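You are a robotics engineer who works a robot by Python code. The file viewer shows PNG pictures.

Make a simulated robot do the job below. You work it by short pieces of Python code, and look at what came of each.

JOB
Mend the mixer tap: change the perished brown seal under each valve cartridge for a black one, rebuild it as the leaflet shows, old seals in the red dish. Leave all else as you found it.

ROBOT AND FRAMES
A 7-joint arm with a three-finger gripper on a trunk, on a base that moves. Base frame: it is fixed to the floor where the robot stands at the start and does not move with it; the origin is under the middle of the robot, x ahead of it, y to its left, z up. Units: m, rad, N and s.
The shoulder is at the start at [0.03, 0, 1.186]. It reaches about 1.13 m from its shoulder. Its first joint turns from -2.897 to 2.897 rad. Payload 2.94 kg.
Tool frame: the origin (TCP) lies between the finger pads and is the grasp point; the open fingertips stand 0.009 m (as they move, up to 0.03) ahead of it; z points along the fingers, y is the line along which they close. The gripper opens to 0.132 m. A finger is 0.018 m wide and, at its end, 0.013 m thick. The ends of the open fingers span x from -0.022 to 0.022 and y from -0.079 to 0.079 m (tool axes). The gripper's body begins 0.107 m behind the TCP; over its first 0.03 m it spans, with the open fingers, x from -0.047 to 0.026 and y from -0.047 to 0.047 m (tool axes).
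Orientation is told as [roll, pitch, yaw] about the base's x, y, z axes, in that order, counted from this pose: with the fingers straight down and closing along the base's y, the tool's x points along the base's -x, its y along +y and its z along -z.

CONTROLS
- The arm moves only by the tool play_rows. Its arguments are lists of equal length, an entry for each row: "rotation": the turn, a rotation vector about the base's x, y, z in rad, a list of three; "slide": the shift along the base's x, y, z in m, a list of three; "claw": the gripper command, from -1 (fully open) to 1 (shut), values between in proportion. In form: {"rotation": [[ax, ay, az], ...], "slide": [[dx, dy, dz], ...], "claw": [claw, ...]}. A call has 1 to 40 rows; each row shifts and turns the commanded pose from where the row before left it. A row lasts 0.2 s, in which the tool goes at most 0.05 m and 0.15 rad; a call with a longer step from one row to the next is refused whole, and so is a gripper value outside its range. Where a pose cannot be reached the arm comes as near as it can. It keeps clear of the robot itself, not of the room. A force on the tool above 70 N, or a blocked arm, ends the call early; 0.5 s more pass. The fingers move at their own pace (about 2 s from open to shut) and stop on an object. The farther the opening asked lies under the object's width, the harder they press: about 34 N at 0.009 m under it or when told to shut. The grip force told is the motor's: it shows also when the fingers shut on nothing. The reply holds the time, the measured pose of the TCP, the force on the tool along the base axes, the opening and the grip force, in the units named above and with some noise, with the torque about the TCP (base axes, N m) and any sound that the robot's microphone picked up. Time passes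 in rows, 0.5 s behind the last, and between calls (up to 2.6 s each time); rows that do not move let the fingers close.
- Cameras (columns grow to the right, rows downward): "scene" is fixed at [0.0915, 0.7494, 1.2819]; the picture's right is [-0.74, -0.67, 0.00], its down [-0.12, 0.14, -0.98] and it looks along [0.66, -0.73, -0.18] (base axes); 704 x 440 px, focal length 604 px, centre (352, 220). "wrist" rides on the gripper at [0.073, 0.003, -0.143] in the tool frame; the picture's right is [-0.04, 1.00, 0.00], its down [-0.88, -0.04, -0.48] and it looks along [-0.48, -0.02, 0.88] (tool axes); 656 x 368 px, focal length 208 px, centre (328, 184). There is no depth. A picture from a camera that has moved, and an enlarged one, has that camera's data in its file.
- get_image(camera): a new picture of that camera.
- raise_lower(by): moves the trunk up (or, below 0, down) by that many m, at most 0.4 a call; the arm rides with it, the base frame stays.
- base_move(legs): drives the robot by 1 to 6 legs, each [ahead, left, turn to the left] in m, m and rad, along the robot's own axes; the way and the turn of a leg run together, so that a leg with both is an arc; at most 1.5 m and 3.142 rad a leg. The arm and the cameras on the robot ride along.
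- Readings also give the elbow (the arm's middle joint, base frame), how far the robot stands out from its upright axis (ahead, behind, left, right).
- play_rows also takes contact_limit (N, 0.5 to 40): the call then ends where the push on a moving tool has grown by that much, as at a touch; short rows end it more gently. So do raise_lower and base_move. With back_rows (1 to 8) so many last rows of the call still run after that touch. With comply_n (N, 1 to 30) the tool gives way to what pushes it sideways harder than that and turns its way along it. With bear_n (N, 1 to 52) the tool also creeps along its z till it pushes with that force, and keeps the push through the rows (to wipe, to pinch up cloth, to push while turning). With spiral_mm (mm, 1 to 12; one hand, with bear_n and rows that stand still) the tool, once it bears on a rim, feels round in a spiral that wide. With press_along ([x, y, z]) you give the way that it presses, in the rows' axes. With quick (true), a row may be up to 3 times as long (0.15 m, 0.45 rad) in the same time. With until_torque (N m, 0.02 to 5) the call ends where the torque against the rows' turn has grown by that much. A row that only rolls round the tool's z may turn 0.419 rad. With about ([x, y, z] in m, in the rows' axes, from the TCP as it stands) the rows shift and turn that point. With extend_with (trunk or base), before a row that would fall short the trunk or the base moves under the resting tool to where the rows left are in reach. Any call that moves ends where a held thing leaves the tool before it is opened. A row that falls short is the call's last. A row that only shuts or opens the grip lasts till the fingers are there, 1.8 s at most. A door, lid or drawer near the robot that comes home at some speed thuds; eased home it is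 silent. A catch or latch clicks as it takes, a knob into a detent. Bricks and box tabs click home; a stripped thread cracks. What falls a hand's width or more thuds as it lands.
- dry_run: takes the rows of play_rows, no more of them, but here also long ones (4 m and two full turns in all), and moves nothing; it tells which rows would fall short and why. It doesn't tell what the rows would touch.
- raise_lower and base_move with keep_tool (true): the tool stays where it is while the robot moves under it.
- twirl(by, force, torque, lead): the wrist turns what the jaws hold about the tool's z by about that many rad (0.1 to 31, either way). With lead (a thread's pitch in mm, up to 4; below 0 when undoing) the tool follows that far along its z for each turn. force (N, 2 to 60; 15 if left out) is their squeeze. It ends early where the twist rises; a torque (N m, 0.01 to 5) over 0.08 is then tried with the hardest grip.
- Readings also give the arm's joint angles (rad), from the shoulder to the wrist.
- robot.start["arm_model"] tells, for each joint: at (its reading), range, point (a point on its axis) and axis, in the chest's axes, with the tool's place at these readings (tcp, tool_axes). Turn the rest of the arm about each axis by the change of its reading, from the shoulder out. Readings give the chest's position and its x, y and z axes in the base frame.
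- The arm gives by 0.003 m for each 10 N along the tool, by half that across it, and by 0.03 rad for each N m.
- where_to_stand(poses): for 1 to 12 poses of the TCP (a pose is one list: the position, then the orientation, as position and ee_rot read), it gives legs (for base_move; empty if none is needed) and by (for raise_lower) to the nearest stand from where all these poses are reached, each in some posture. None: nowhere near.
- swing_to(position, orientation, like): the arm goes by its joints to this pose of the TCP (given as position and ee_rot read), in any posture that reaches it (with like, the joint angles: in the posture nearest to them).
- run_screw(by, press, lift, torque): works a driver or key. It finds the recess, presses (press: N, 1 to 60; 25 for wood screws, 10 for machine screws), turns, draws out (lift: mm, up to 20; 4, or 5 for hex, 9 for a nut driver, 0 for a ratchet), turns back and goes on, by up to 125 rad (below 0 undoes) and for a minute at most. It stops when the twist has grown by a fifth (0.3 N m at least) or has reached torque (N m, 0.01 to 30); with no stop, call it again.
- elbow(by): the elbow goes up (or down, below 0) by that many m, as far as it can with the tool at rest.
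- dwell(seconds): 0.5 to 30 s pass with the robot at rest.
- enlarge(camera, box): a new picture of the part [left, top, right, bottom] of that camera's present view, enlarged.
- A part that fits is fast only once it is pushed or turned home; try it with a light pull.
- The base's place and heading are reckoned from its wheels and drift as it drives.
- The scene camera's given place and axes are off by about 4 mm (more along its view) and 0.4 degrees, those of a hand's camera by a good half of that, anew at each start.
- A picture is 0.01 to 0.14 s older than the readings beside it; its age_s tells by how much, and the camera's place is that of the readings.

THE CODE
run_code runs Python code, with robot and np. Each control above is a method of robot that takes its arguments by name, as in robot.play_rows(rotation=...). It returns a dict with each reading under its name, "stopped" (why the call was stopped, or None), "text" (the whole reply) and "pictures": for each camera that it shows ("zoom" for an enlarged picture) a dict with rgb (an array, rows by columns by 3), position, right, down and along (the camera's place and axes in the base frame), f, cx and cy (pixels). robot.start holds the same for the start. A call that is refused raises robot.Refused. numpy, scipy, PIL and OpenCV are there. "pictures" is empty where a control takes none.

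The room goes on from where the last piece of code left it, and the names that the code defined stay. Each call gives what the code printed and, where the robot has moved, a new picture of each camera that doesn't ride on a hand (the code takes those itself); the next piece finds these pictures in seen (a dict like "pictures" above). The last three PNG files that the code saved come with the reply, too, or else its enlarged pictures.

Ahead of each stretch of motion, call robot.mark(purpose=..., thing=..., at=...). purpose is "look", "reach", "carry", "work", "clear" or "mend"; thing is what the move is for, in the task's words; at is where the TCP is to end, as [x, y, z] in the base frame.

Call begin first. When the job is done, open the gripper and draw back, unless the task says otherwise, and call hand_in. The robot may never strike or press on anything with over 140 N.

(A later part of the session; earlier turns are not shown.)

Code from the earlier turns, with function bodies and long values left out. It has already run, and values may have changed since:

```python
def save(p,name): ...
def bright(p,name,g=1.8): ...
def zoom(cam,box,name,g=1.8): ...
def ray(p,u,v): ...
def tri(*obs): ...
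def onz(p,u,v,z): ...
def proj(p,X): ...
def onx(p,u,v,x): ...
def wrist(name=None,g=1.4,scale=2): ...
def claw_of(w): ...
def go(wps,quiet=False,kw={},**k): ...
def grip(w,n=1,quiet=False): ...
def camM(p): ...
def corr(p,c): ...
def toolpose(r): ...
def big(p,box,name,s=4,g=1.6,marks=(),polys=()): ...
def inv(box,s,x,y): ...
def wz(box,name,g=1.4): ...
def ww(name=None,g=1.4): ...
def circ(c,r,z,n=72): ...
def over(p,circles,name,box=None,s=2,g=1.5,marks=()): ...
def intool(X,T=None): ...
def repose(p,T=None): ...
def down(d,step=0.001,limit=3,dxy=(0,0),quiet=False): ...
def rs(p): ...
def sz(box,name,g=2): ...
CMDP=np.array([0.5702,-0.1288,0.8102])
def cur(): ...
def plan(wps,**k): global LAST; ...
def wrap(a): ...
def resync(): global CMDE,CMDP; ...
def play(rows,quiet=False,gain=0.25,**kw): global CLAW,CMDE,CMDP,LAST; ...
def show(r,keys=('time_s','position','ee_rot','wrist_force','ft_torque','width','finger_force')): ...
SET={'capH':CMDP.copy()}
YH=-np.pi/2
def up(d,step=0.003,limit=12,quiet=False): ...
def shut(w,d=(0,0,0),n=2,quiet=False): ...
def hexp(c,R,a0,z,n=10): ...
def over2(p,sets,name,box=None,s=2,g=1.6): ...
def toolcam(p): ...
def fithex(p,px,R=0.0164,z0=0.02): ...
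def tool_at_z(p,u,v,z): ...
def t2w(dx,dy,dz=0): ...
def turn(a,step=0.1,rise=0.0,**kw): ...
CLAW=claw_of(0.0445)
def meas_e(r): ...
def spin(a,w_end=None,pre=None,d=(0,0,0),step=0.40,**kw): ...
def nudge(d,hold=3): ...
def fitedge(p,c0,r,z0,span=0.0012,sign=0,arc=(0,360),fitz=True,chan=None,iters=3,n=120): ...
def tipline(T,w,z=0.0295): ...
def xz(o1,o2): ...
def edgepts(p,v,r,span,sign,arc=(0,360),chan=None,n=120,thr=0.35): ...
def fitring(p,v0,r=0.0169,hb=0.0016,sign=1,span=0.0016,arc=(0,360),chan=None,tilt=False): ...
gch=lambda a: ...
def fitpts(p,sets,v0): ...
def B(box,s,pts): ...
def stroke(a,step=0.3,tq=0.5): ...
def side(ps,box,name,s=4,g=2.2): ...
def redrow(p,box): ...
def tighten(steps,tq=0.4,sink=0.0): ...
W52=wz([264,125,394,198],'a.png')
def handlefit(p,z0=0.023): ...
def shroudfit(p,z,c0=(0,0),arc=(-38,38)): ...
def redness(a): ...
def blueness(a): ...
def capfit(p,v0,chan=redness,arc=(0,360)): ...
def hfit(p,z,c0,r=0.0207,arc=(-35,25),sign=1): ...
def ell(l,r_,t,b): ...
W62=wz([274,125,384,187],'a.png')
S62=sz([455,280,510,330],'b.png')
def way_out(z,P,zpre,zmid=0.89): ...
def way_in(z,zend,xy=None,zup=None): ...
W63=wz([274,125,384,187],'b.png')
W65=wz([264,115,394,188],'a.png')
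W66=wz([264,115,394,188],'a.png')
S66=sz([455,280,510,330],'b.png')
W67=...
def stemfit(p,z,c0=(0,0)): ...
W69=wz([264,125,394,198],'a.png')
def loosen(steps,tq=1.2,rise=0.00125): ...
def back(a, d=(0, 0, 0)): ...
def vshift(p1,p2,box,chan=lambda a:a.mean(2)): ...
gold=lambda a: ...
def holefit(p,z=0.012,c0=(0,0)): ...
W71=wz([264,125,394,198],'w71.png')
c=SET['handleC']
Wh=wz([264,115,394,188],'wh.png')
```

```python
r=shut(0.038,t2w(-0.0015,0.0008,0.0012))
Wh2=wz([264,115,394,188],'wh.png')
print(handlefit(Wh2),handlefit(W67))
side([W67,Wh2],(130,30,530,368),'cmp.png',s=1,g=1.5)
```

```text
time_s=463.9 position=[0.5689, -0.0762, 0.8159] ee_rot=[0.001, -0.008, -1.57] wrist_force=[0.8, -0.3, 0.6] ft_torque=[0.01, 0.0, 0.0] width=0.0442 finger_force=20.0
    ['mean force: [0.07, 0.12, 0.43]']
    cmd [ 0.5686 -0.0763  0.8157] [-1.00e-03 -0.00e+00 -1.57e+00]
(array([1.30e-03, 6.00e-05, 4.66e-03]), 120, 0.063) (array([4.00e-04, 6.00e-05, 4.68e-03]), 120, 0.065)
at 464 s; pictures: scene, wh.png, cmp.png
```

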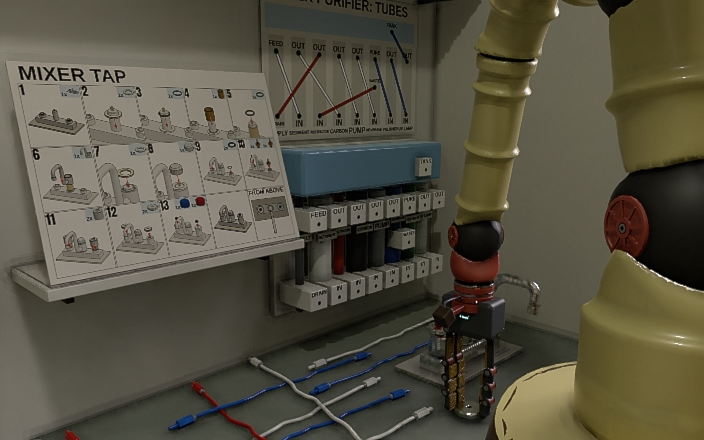

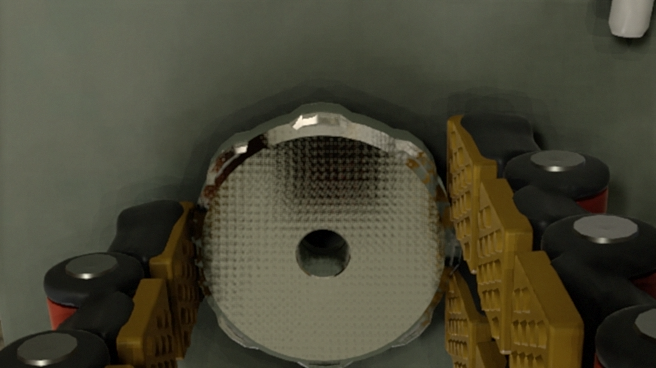

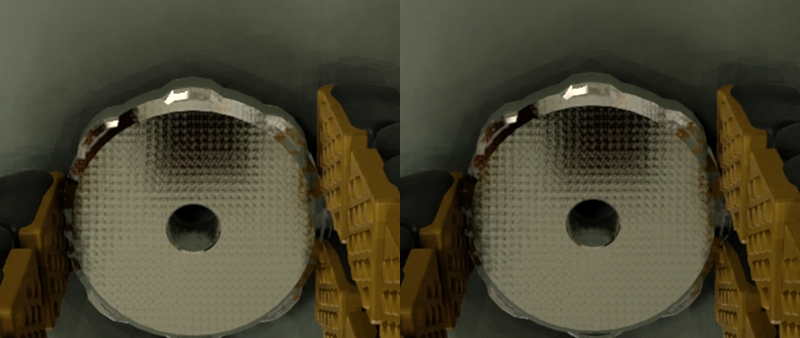

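```python
tgt=[0.6926,-0.3310]
robot.mark(purpose='carry',thing='cold handle',at=[*tgt,0.897])
r=go(way_in(0.953,0.9235,xy=tgt))
Wh3=wz([264,115,394,188],'wh.png')
Sh3=sz([455,280,510,330],'sh.png')
print('handle',handlefit(Wh3),handlefit(W66))
for p in (Wh3,W66): print(p['position'], shroudfit(p,0.0655,(0,0)))
side([W66,Wh3],(130,0,530,368),'cmp.png',s=1,g=1.5)
```

```text
time_s=467.1 position=[0.6914, -0.3285, 0.9235] ee_rot=[-0.001, -0.001, -1.567] wrist_force=[0.9, 0.1, -0.7] ft_torque=[0.01, 0.01, -0.02] width=0.0442 finger_force=19.3
    cmd [ 0.6923 -0.3304  0.9235] [-0.   -0.   -1.57]
handle (array([1.32e-03, 2.00e-05, 4.61e-03]), 120, 0.068) (array([4.20e-04, 5.00e-05, 4.67e-03]), 120, 0.076)
[ 0.6943653  -0.25534526  1.06642376] (array([-0.00096,  0.00019]), 47)
[ 0.69816001 -0.25646152  1.06621338] (array([ 0.00057, -0.00064]), 48)
at 467 s; pictures: scene, wh.png, sh.png, cmp.png
```

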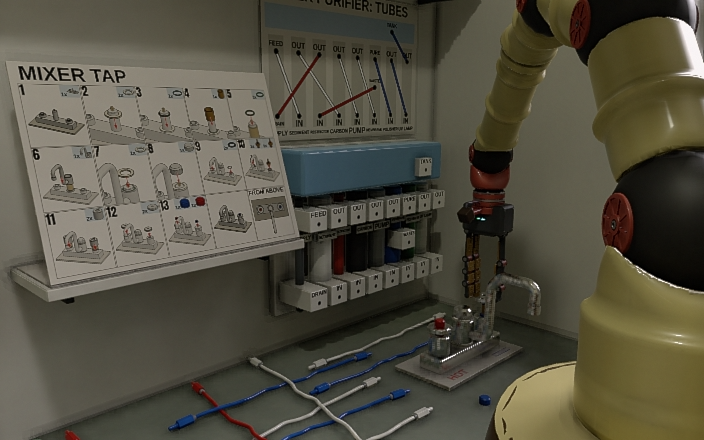

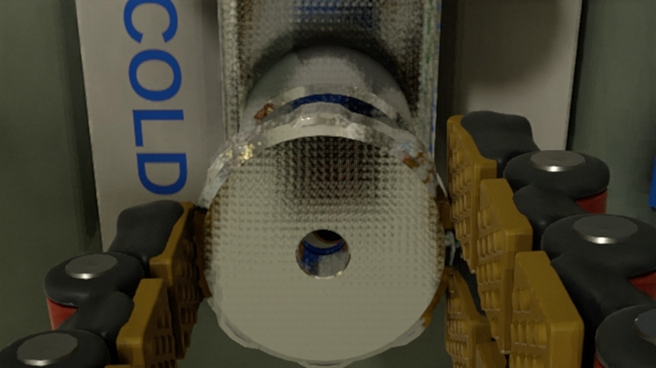

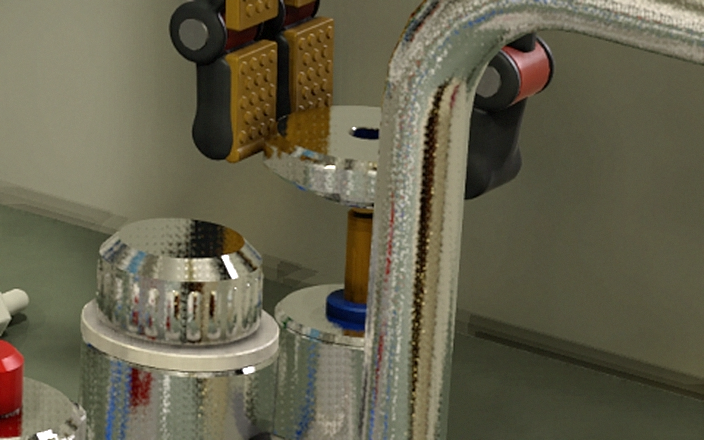

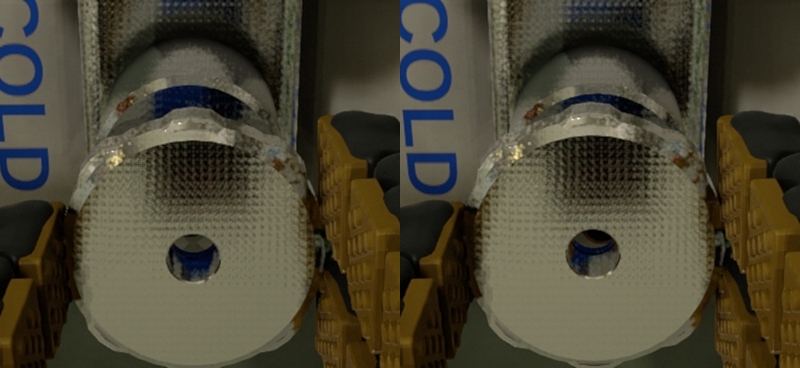

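```python
for p,zt in ((W71,0.8678),(W69,0.8690)):
    print(shroudfit(p,zt-0.858,(0,0)), stemfit(p,zt-0.8815) if True else None)
print(shroudfit(Wh3,0.0655,(-0.001,0)),shroudfit(Wh3,0.0655,(-0.002,0)))
side([S66,Sh3],(150,0,500,440),'cmp.png',s=1,g=1.8)
```

```text
(array([0.00012, 0.00052]), 50) (array([0.00143, 0.00103, 0.00378]), 120, 0.002)
(array([-0.00018,  0.00052]), 50) (array([ 8.00e-05, -2.30e-04,  3.86e-03]), 120, 0.005)
(array([-0.00122,  0.00083]), 50) (array([-0.00125,  0.00071]), 49)
at 467 s; pictures: cmp.png
```

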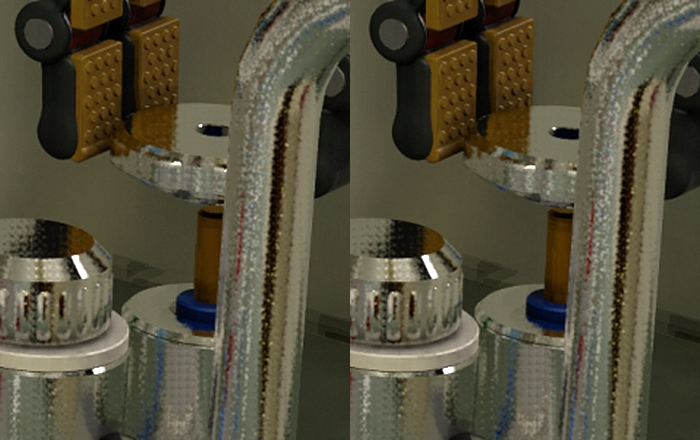

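```python
r=down(0.028,step=0.002,limit=3.5,dxy=(0.0007,0.0001))
Wh4=wz([264,115,394,188],'wh.png')
Sh4=sz([455,280,510,330],'sh.png')
print('handle',handlefit(Wh4))
```

```text
time_s=470.1 position=[0.693, -0.3304, 0.8962] ee_rot=[0.0, -0.002, -1.568] wrist_force=[0.3, -1.3, 2.5] ft_torque=[-0.04, 0.03, 0.03] width=0.0442 finger_force=19.7
    cmd [ 0.693  -0.3303  0.8955] [-0.   -0.   -1.57]
handle (array([1.29e-03, 9.00e-05, 4.78e-03]), 102, 0.164)
at 470 s; pictures: scene, wh.png, sh.png
```

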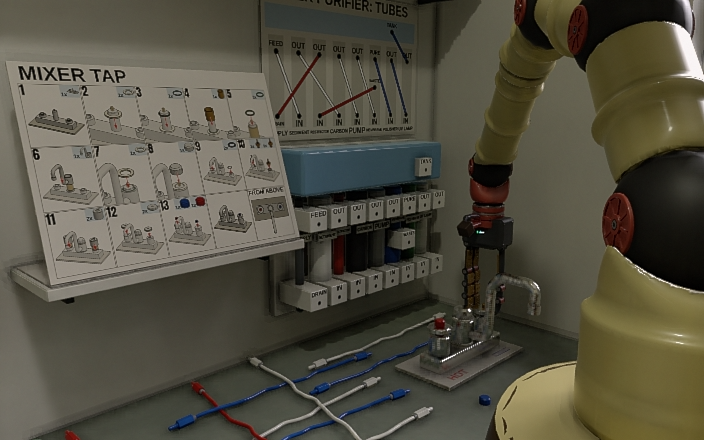

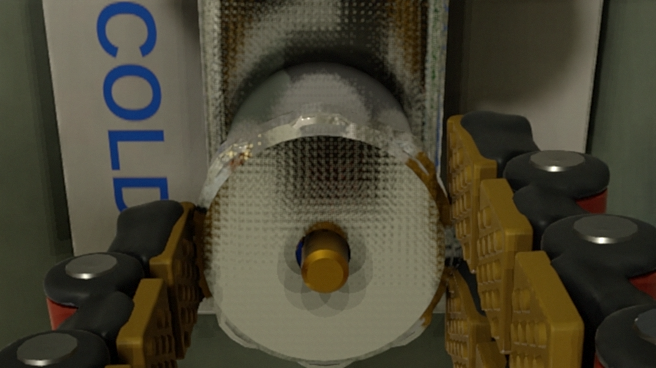

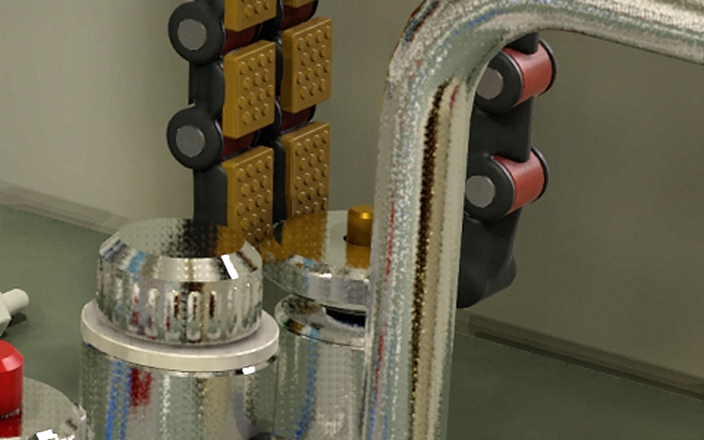

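```python
side([W65,Wh4],(130,30,530,368),'cmp0.png',s=1,g=1.5)
robot.mark(purpose='clear',thing='cold handle',at=[0.693,-0.3303,0.945])
grip(0.058)
c=SET['capC']
robot.mark(purpose='reach',thing='blue cap',at=list(map(float,c)))
r=go(way_out(0.945,c[:2],c[2]+0.0005),yaw=YH,w=0.033,w_span=(0.2,0.7))
Wc=wz([274,125,384,187],'wc.png')
side([W63,Wc],(130,30,530,368),'cmp.png',s=1,g=1.5)
```

```text
time_s=471.4 position=[0.6932, -0.33, 0.8936] ee_rot=[-0.002, -0.002, -1.568] wrist_force=[0.1, 0.2, 0.6] ft_torque=[0.0, 0.03, 0.0] width=0.0579 finger_force=0.1
    ['mean force: [-0.06, -0.62, 0.78]']
    cmd [ 0.693  -0.3302  0.895 ] [-1.000e-03 -1.000e-03 -1.569e+00]
time_s=475.0 position=[0.5712, -0.1317, 0.8125] ee_rot=[-0.004, -0.002, -1.569] wrist_force=[0.5, -0.2, 0.5] ft_torque=[0.0, 0.0, -0.02] width=0.0333 finger_force=0.1
    cmd [ 0.5698 -0.1305  0.8121] [-1.00e-03 -0.00e+00 -1.57e+00]
at 475 s; pictures: scene, cmp0.png, wc.png, cmp.png
```

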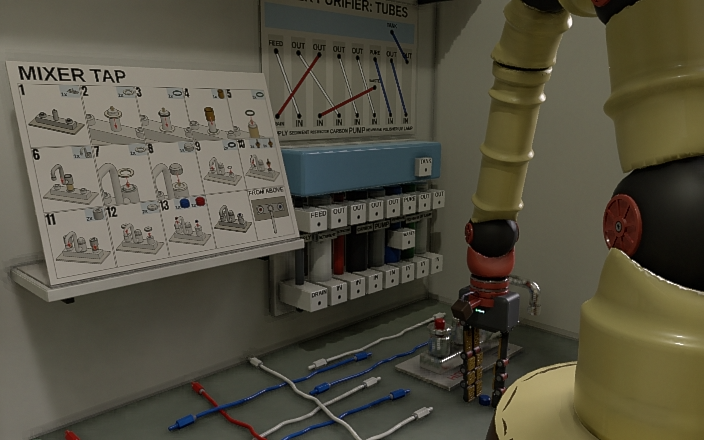

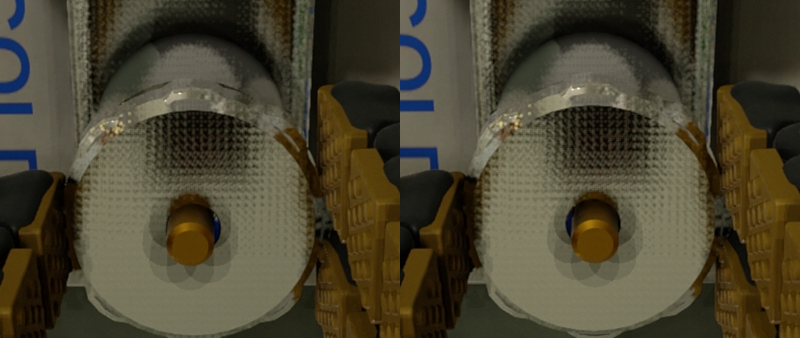

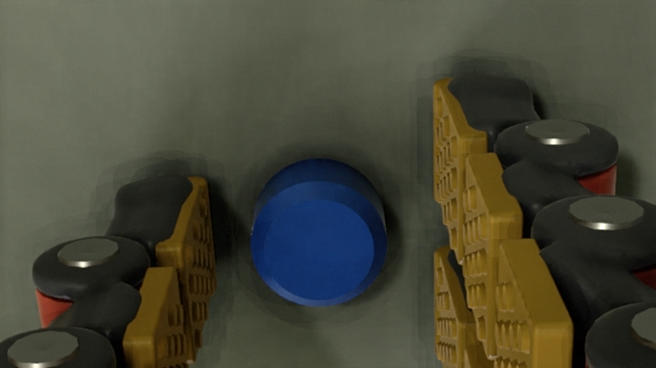

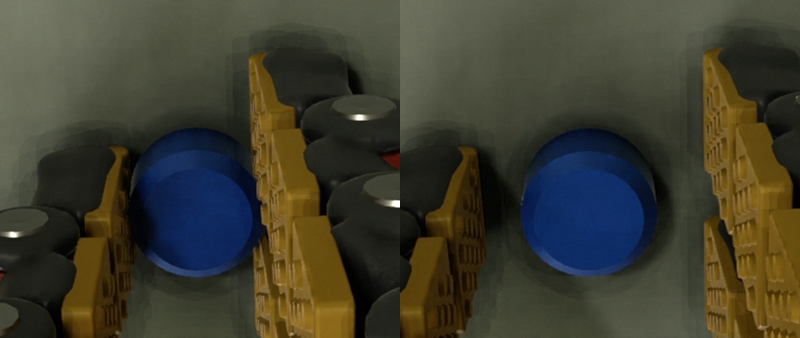

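```python
r=shut(0.011,t2w(-0.0004,-0.0003,0.0005))
Wc2=wz([274,125,384,187],'wc.png')
side([W63,Wc2],(130,30,530,368),'cmp.png',s=2,g=1.8)
```

```text
time_s=476.9 position=[0.5707, -0.1302, 0.8119] ee_rot=[-0.001, -0.001, -1.567] wrist_force=[-0.5, -0.1, 0.9] ft_torque=[0.01, 0.02, 0.03] width=0.0188 finger_force=26.9
    ['mean force: [-0.04, 0.01, 0.1]']
    cmd [ 0.5695 -0.1309  0.8116] [-1.00e-03 -0.00e+00 -1.57e+00]
at 477 s; pictures: scene, wc.png, cmp.png
```

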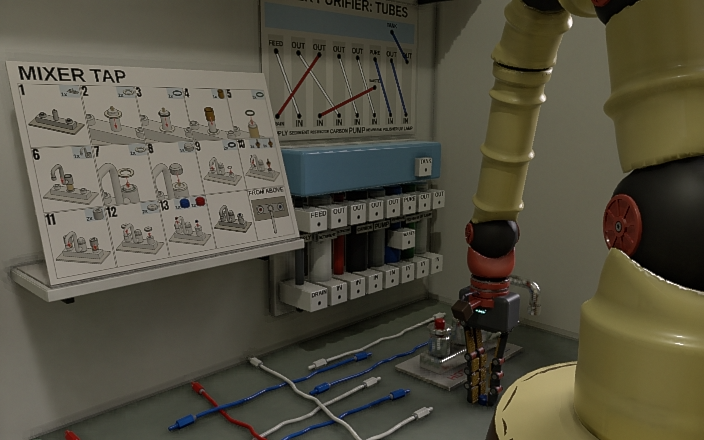

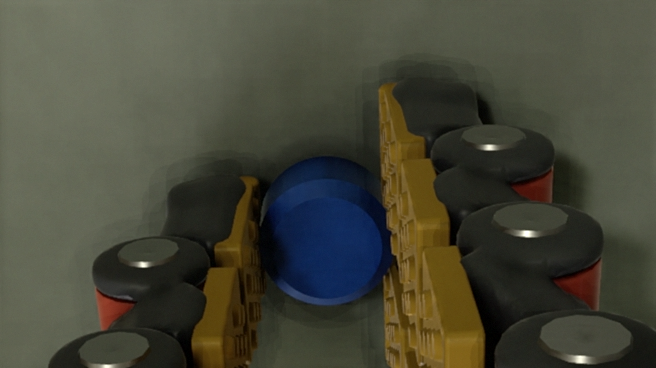

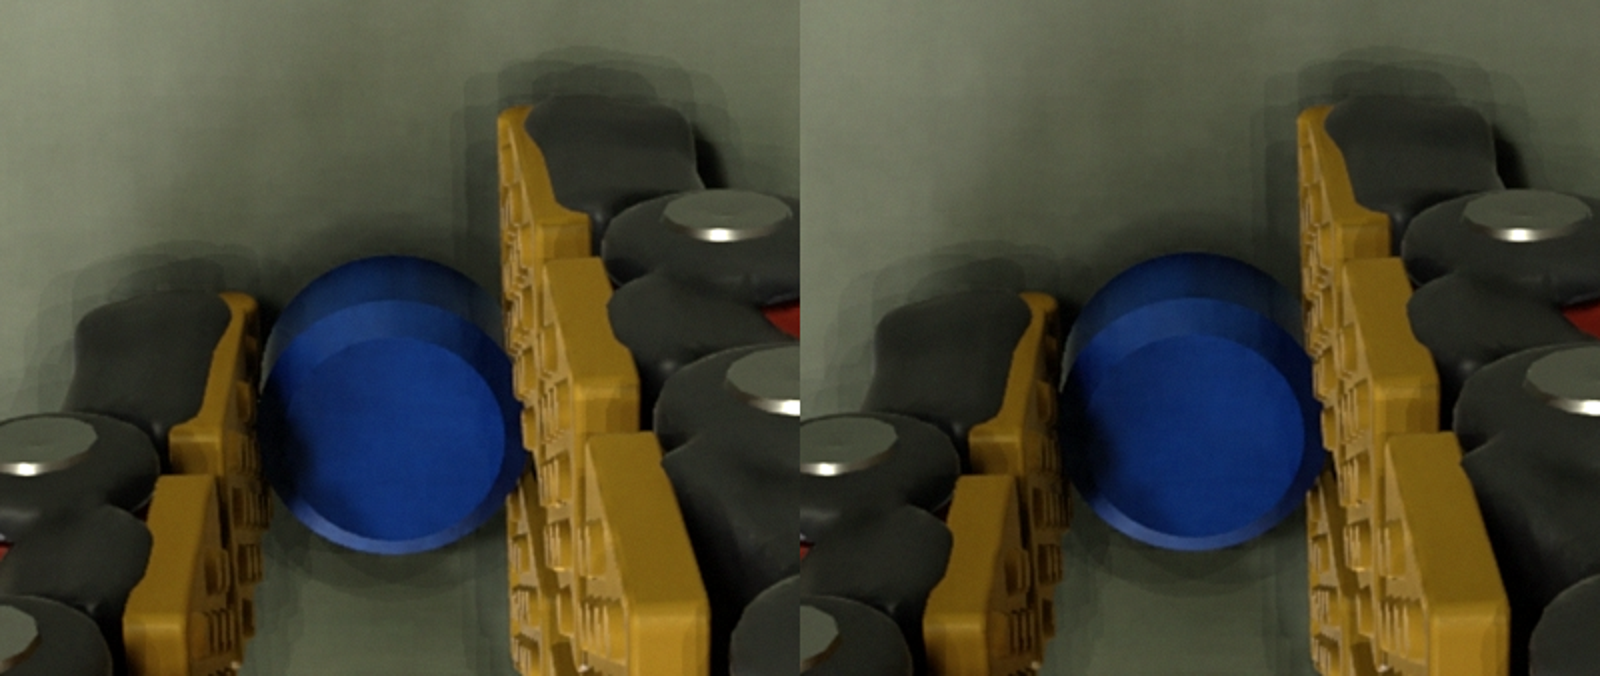

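```python
tgt=[0.6930,-0.3305]
robot.mark(purpose='carry',thing='blue cap',at=[*tgt,0.923])
r=go(way_in(0.947,0.923,xy=tgt))
Wc3=wz([274,125,384,187],'wc.png')
Sc3=sz([455,280,510,330],'sc.png')
for p in (Wc3,W62): print(p['position'],hfit(p,p['position'][2]-0.143-0.8745,(0,0)))
side([W62,Wc3],(130,0,530,368),'cmp.png',s=2,g=1.5)
side([S62,Sc3],(150,0,500,440),'cmp2.png',s=1,g=1.8)
```

```text
time_s=480.6 position=[0.6928, -0.3297, 0.9247] ee_rot=[-0.001, -0.001, -1.567] wrist_force=[0.0, 0.4, 0.9] ft_torque=[-0.04, 0.02, -0.01] width=0.0188 finger_force=26.3
    cmd [ 0.693  -0.3303  0.9234] [-0.   -0.   -1.57]
[ 0.6957653  -0.25654526  1.06762376] (array([ 0.00091, -0.00039]), 40)
[ 0.69668148 -0.25651863  1.06702138] (array([ 7.00e-05, -1.24e-03]), 40)
at 481 s; pictures: scene, sc.png, cmp.png, cmp2.png
```

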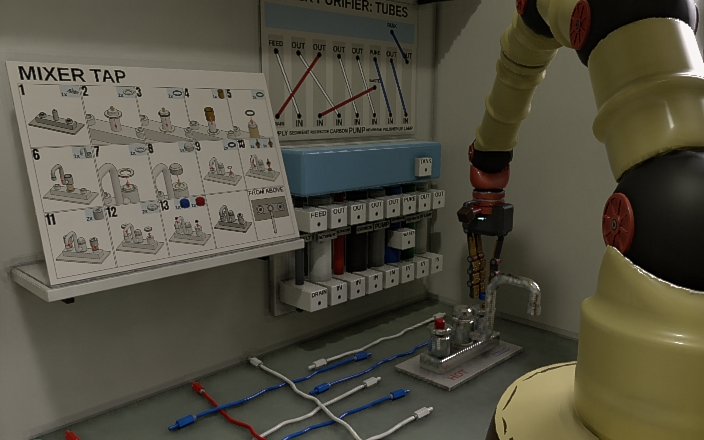

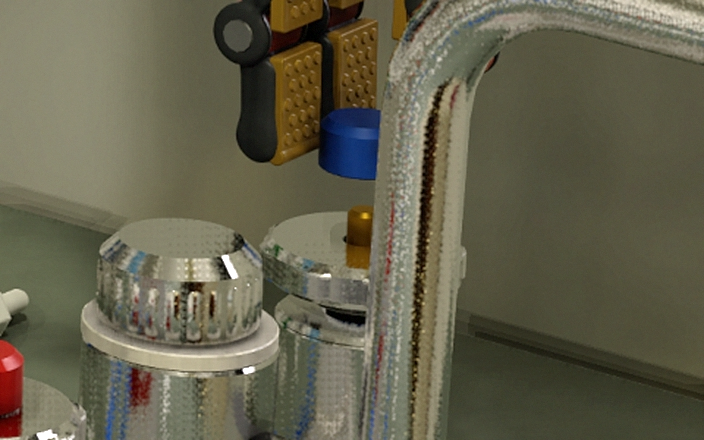

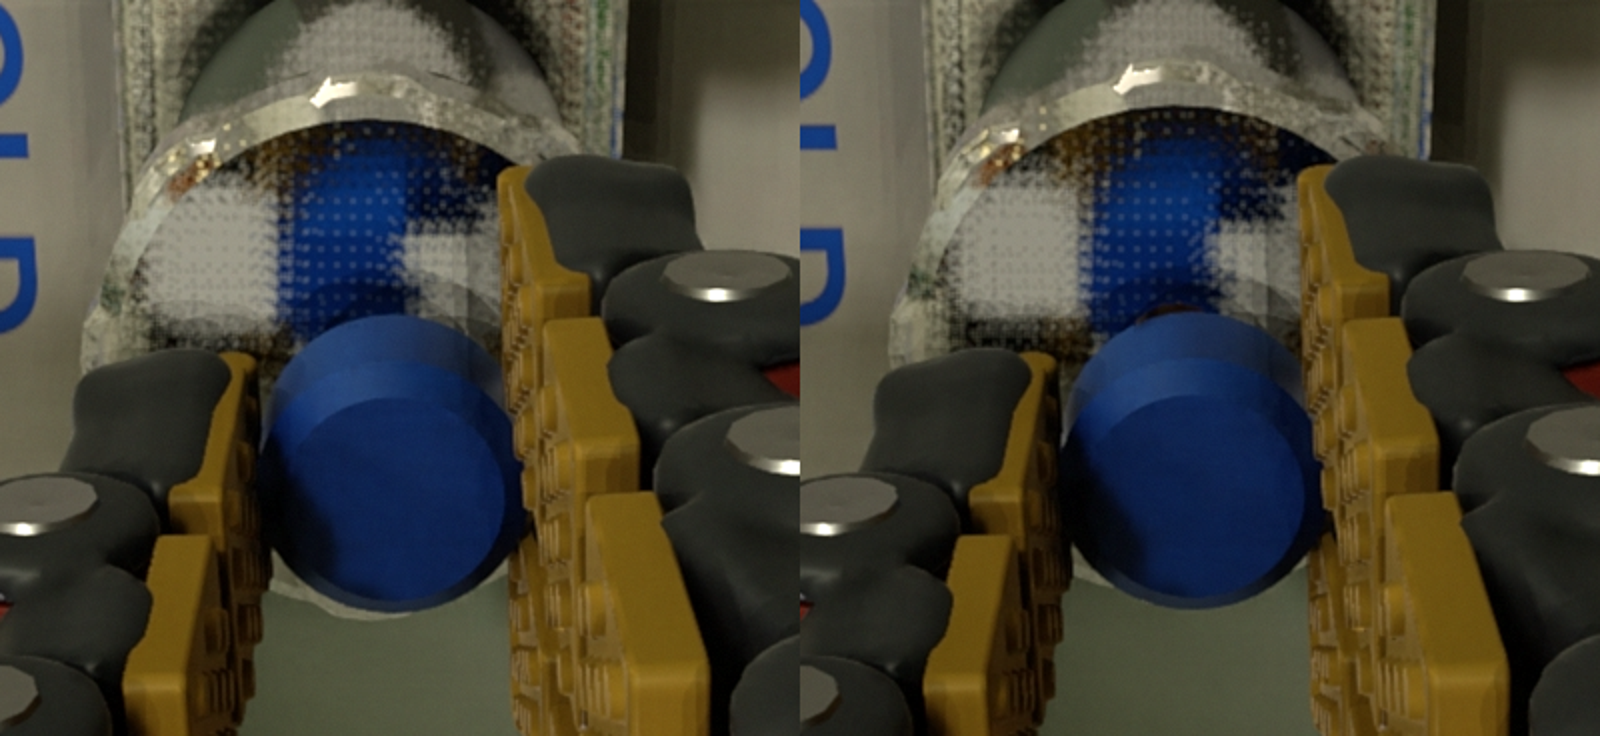

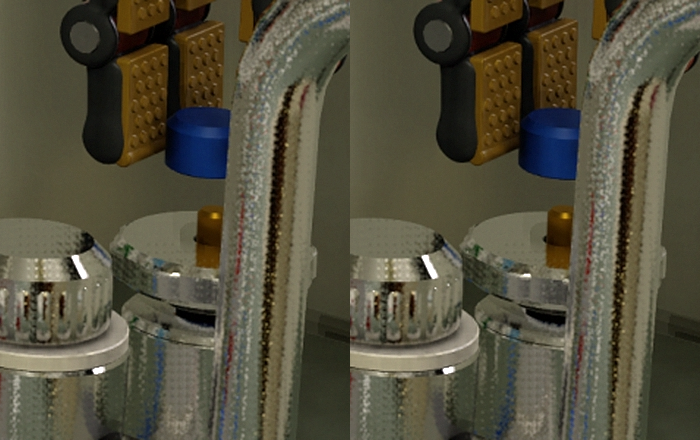

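```python
robot.mark(purpose='work',thing='blue cap',at=[0.6927,-0.3297,0.9055])
r=down(0.022,step=0.002,limit=15,dxy=(-0.0003,0.0006))
print(r['text'])
Wc4=wz([274,125,384,187],'wc.png')
Sc4=sz([455,280,510,330],'sc.png')
```

```text
time_s=483.8 position=[0.6922, -0.3311, 0.9059] ee_rot=[-0.005, -0.005, -1.569] wrist_force=[-4.6, -1.9, 1.8] ft_torque=[-0.02, 0.2, 0.03] width=0.0188 finger_force=25.8
    ['heard: snap', "stopped in row 11: the force on the tool changed by as much as was asked; the commanded pose now lies on the row's line, as far along as the tool got"]
    cmd [ 0.6926 -0.3297  0.9059] [-0.   -0.   -1.57]
time_s: 483.8
position: [0.6922, -0.3311, 0.9059]
ee_rot: [-0.005, -0.005, -1.569]
wrist_force: [-4.6, -1.9, 1.8]
ft_torque: [-0.02, 0.2, 0.03]
width: 0.0188
finger_force: 25.8
joint angles: [1.068, 0.653, 0.473, 1.173, -0.007, 0.84, 0.759]
elbow: [0.4591, -0.0821, 1.4215]
joints allow a turn about the tool's z of: [2.094, -3.665]
trunk travel left (down, up): [-0.25, 0.29]
robot x, y, heading: [0.1878, 0.168, 0.25]
stands out: [0.427, 0.275, 0.27, 0.676]
chest position: [0.1907, 0.1655, 1.186]
chest axes: [[0.968, 0.2509, -0.0022], [-0.2509, 0.968, 0.0039], [0.0031, -0.0033, 1.0]]
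heard: snap
stopped in row 11: the force on the tool changed by as much as was asked; the commanded pose now lies on the row's line, as far along as the tool got
at 484 s; pictures: scene, wc.png, sc.png
```

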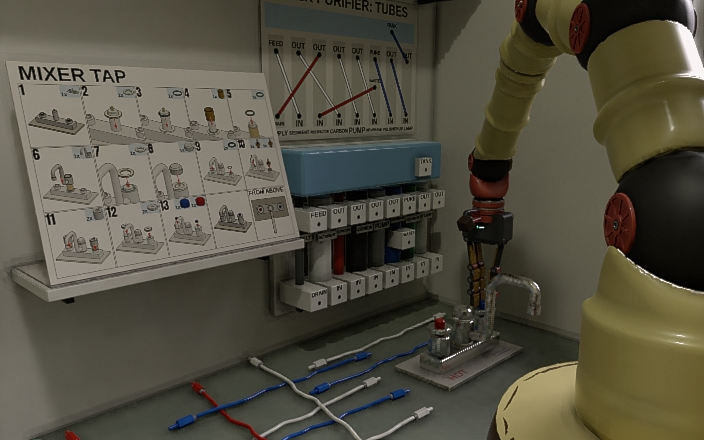

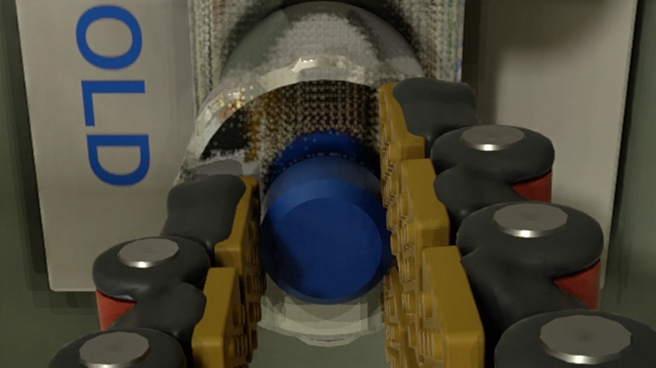

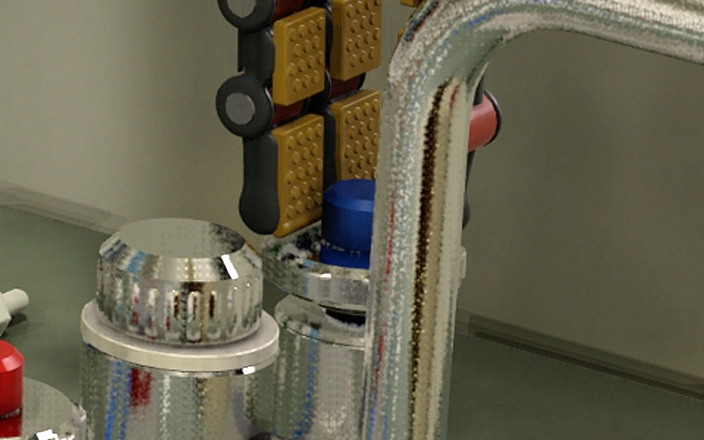

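```python
robot.mark(purpose='work',thing='blue cap',at=[0.6922,-0.3305,0.9075])
rows=dict(rotation=[[0,0,0]]*5,slide=[[-0.0005,-0.0004,0.001],[0,0,0.001],[0,0,0.0005],[0,0,0],[0,0,0]],claw=[CLAW]*5)
r=play(rows,gain=0,contact_limit=5)
Sc5=sz([455,280,510,330],'sc.png')
```

```text
time_s=485.1 position=[0.6923, -0.331, 0.9059] ee_rot=[-0.01, -0.006, -1.568] wrist_force=[-1.1, -2.9, 0.1] ft_torque=[-0.06, 0.05, 0.07] width=0.0188 finger_force=26.2
    ["stopped in row 4: the force on the tool changed by as much as was asked; the commanded pose now lies on the row's line, as far along as the tool got"]
    cmd [ 0.6922 -0.3301  0.9084] [-0.   -0.   -1.57]
at 485 s; pictures: scene, sc.png
```

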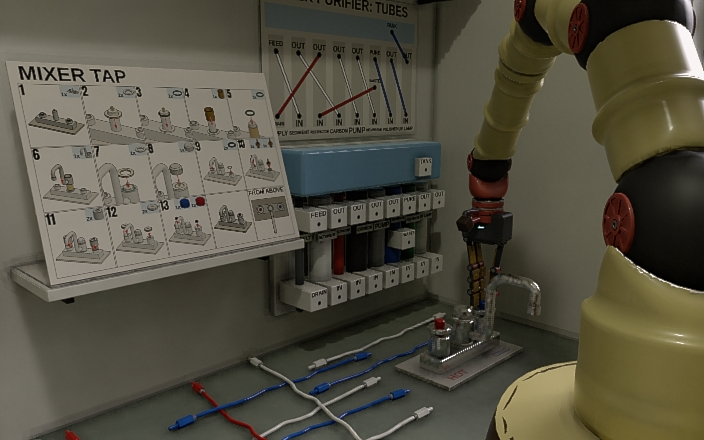

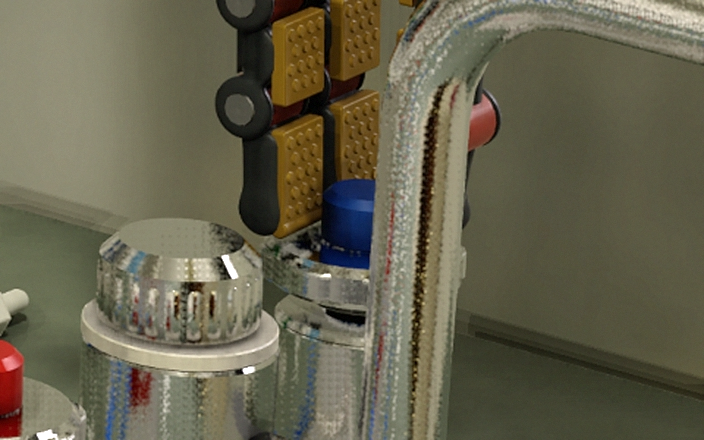

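```python
r=nudge([0,-0.0002,0.0015],hold=3)
Sc6=sz([455,280,510,330],'sc.png')
```

```text
time_s=485.9 position=[0.6922, -0.331, 0.9059] ee_rot=[-0.009, -0.006, -1.568] wrist_force=[3.6, -2.3, -2.0] ft_torque=[-0.03, -0.05, 0.02] width=0.0188 finger_force=25.9
    ['mean force: [2.16, -1.5, -2.45]']
    cmd [ 0.6922 -0.3303  0.9099] [-0.   -0.   -1.57]
at 486 s; pictures: scene, sc.png
```

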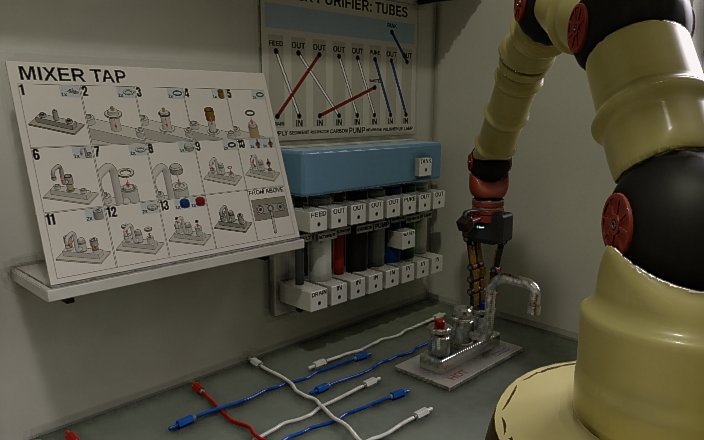

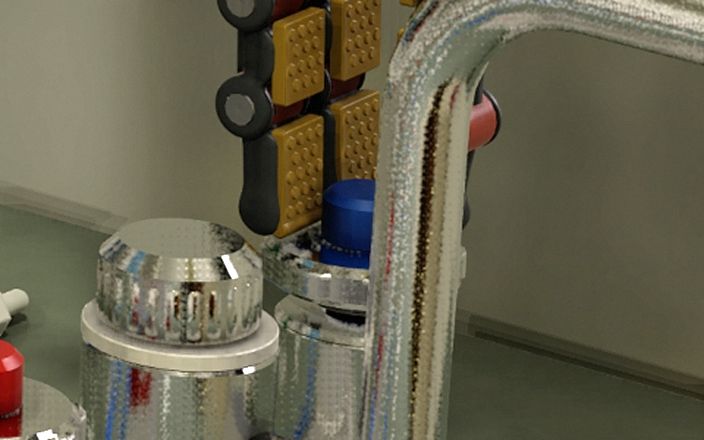

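```python
robot.mark(purpose='clear',thing='blue cap',at=[0.62,-0.27,1.10])
grip(0.036)
r=go([[*CMDP[:2],0.97],[0.685,-0.325,1.04],[0.62,-0.27,1.10]],yaw=YH,w=0.132,w_span=(0.3,1.0))
Wf=ww('wf.png')
Sf=sz([400,270,540,400],'sf.png')
Sf2=sz([425,300,495,350],'sf2.png')
```

```text
time_s=486.9 position=[0.6924, -0.3306, 0.9072] ee_rot=[-0.01, -0.004, -1.568] wrist_force=[0.8, -0.3, 0.3] ft_torque=[-0.01, -0.04, -0.03] width=0.0354 finger_force=0.1
    ['mean force: [1.21, -0.55, -1.12]']
    cmd [ 0.6922 -0.3304  0.9092] [-3.000e-03 -1.000e-03 -1.569e+00]
time_s=489.2 position=[0.6209, -0.2692, 1.1007] ee_rot=[-0.004, -0.008, -1.575] wrist_force=[-0.3, 0.0, -0.2] ft_torque=[0.02, -0.03, 0.01] width=0.132 finger_force=0.7
    cmd [ 0.6202 -0.2698  1.1002] [-1.000e-03 -2.000e-03 -1.572e+00]
at 489 s; pictures: scene, wf.png, sf.png, sf2.png
```

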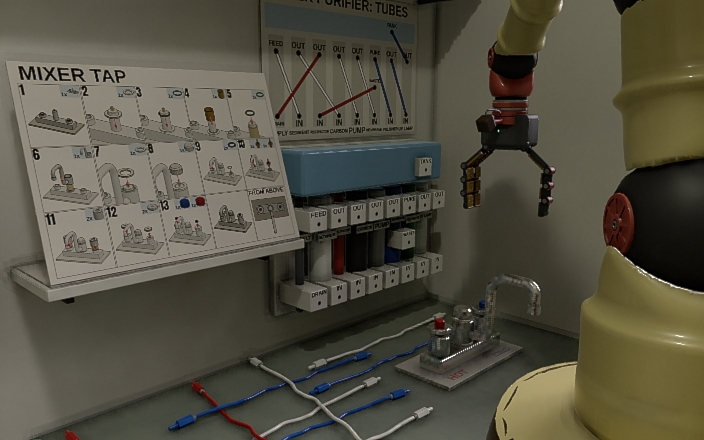

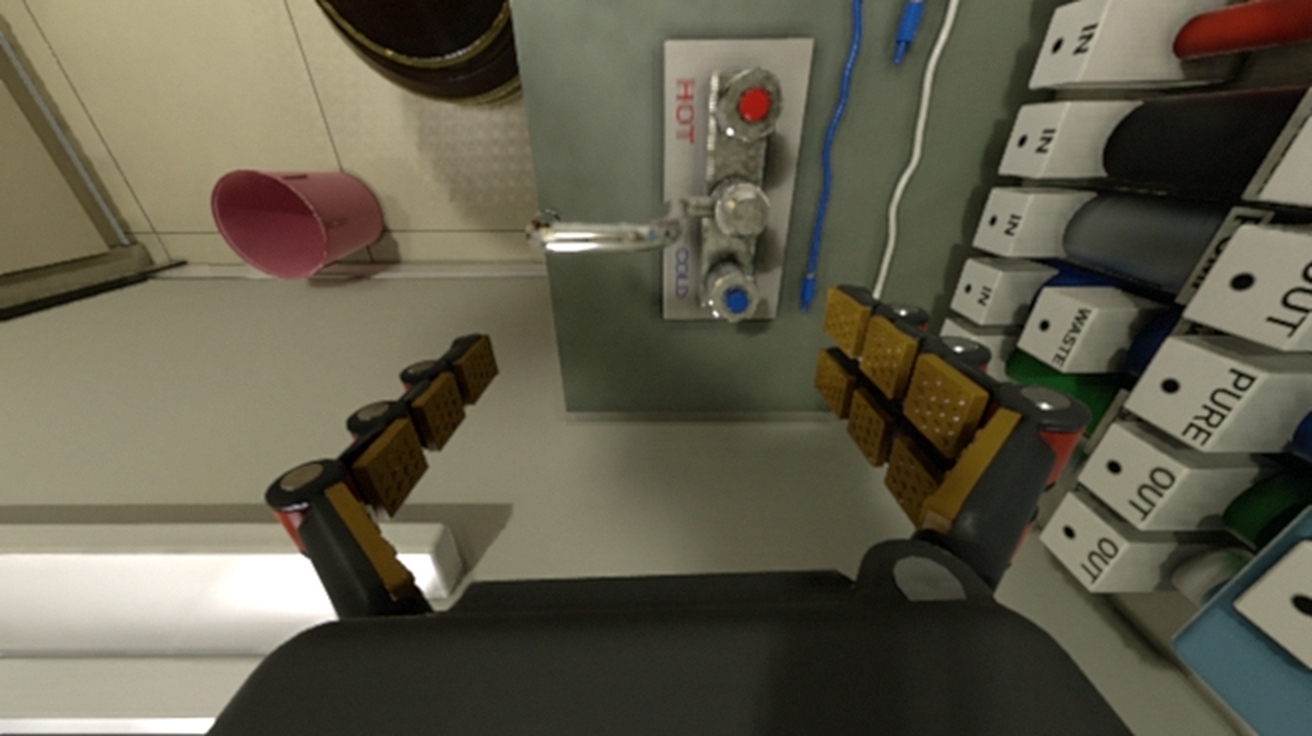

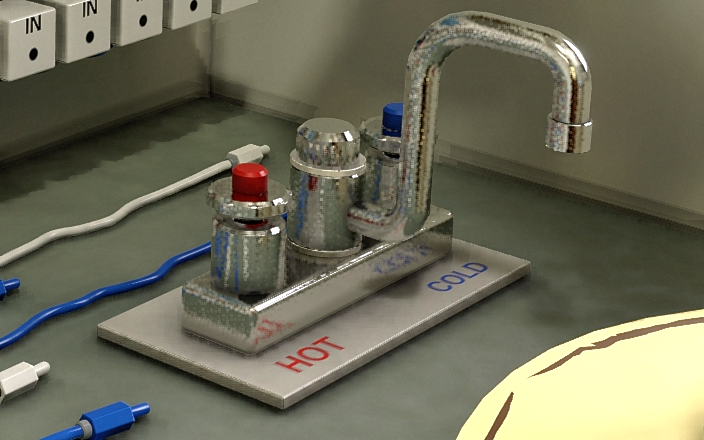

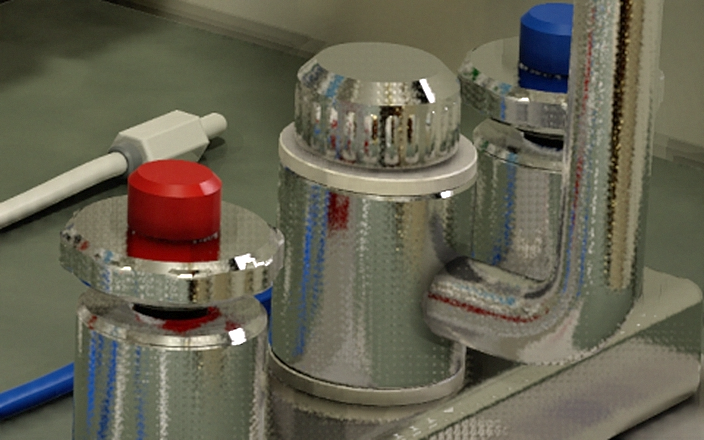

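```python
a=robot.start['pictures']['scene']; b=robot.get_image(camera='scene')['pictures']['scene']
side([a,b],(0,0,704,440),'all.png',s=1,g=1.5)
side([a,b],(390,265,550,400),'tap.png',s=5,g=2.0)
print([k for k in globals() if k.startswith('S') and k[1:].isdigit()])
```

```text
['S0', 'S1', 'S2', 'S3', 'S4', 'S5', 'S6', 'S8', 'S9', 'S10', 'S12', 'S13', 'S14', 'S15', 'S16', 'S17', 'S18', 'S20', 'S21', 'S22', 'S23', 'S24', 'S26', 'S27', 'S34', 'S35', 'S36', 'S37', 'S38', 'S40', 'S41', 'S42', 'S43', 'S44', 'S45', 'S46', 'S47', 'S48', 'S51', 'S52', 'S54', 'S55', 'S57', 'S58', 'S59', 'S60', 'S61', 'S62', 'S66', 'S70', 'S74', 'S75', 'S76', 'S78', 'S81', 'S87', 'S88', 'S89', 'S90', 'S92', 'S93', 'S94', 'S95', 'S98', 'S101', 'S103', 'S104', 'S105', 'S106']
at 489 s; pictures: all.png, tap.png
```

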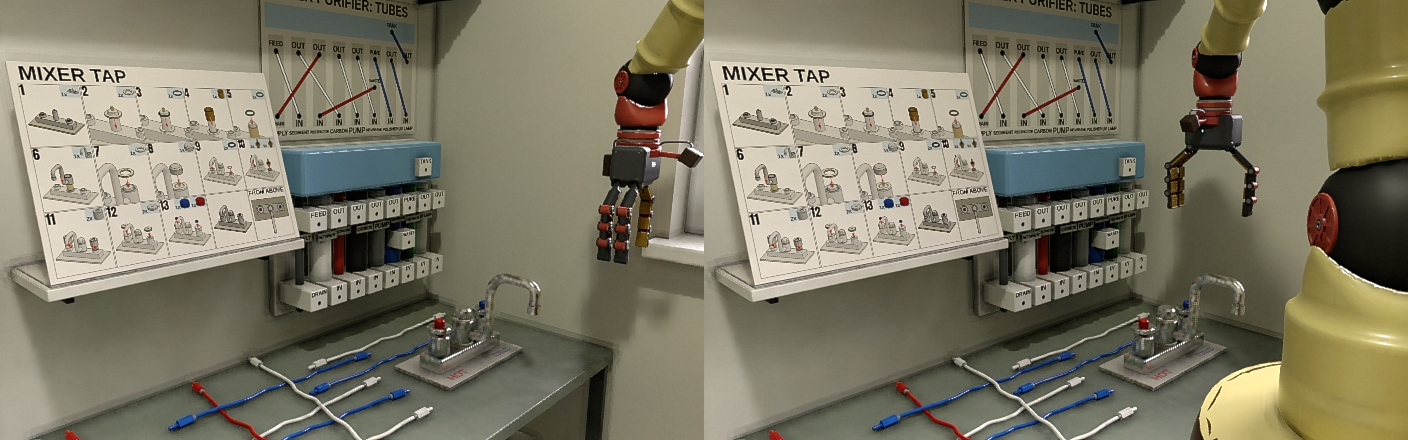

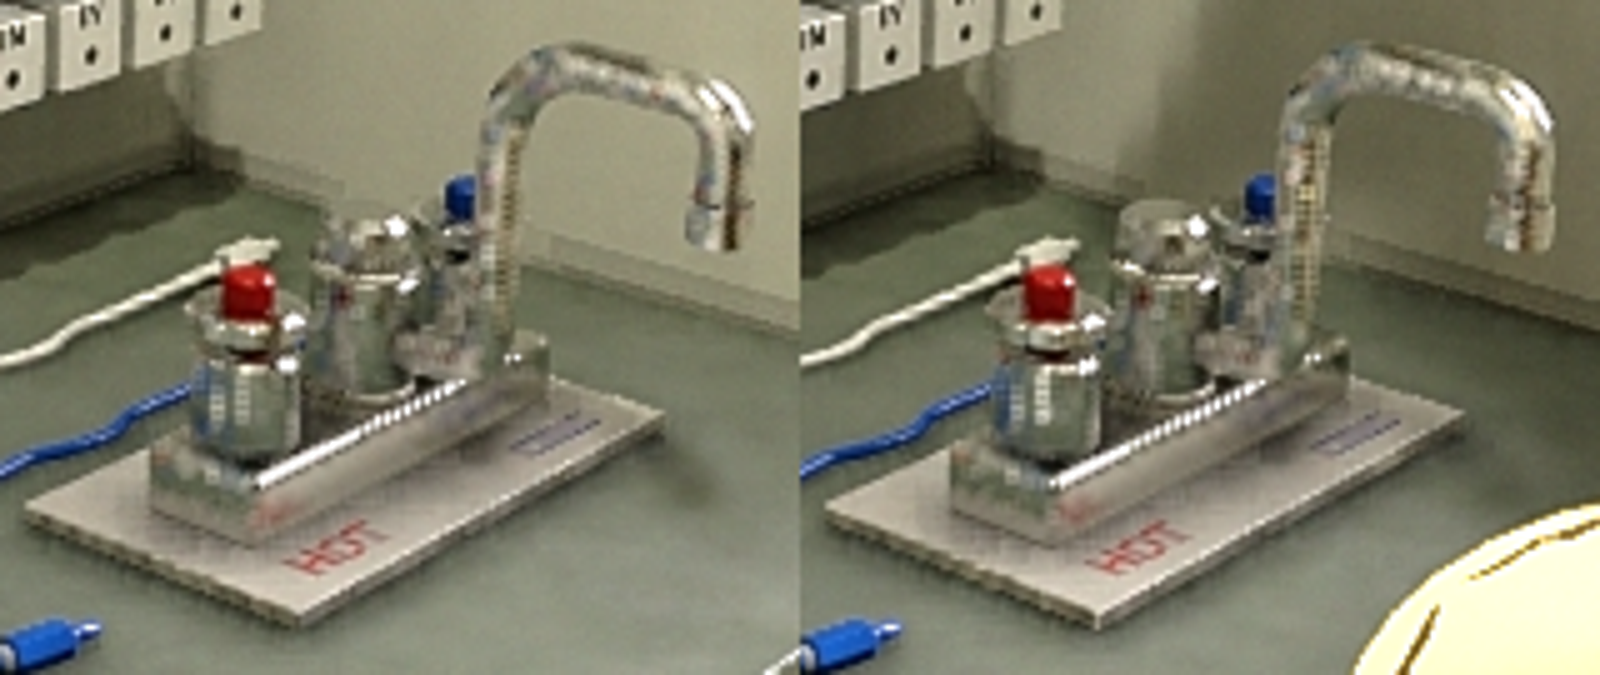

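Request:
hand_in()

```text
Handed in.
```

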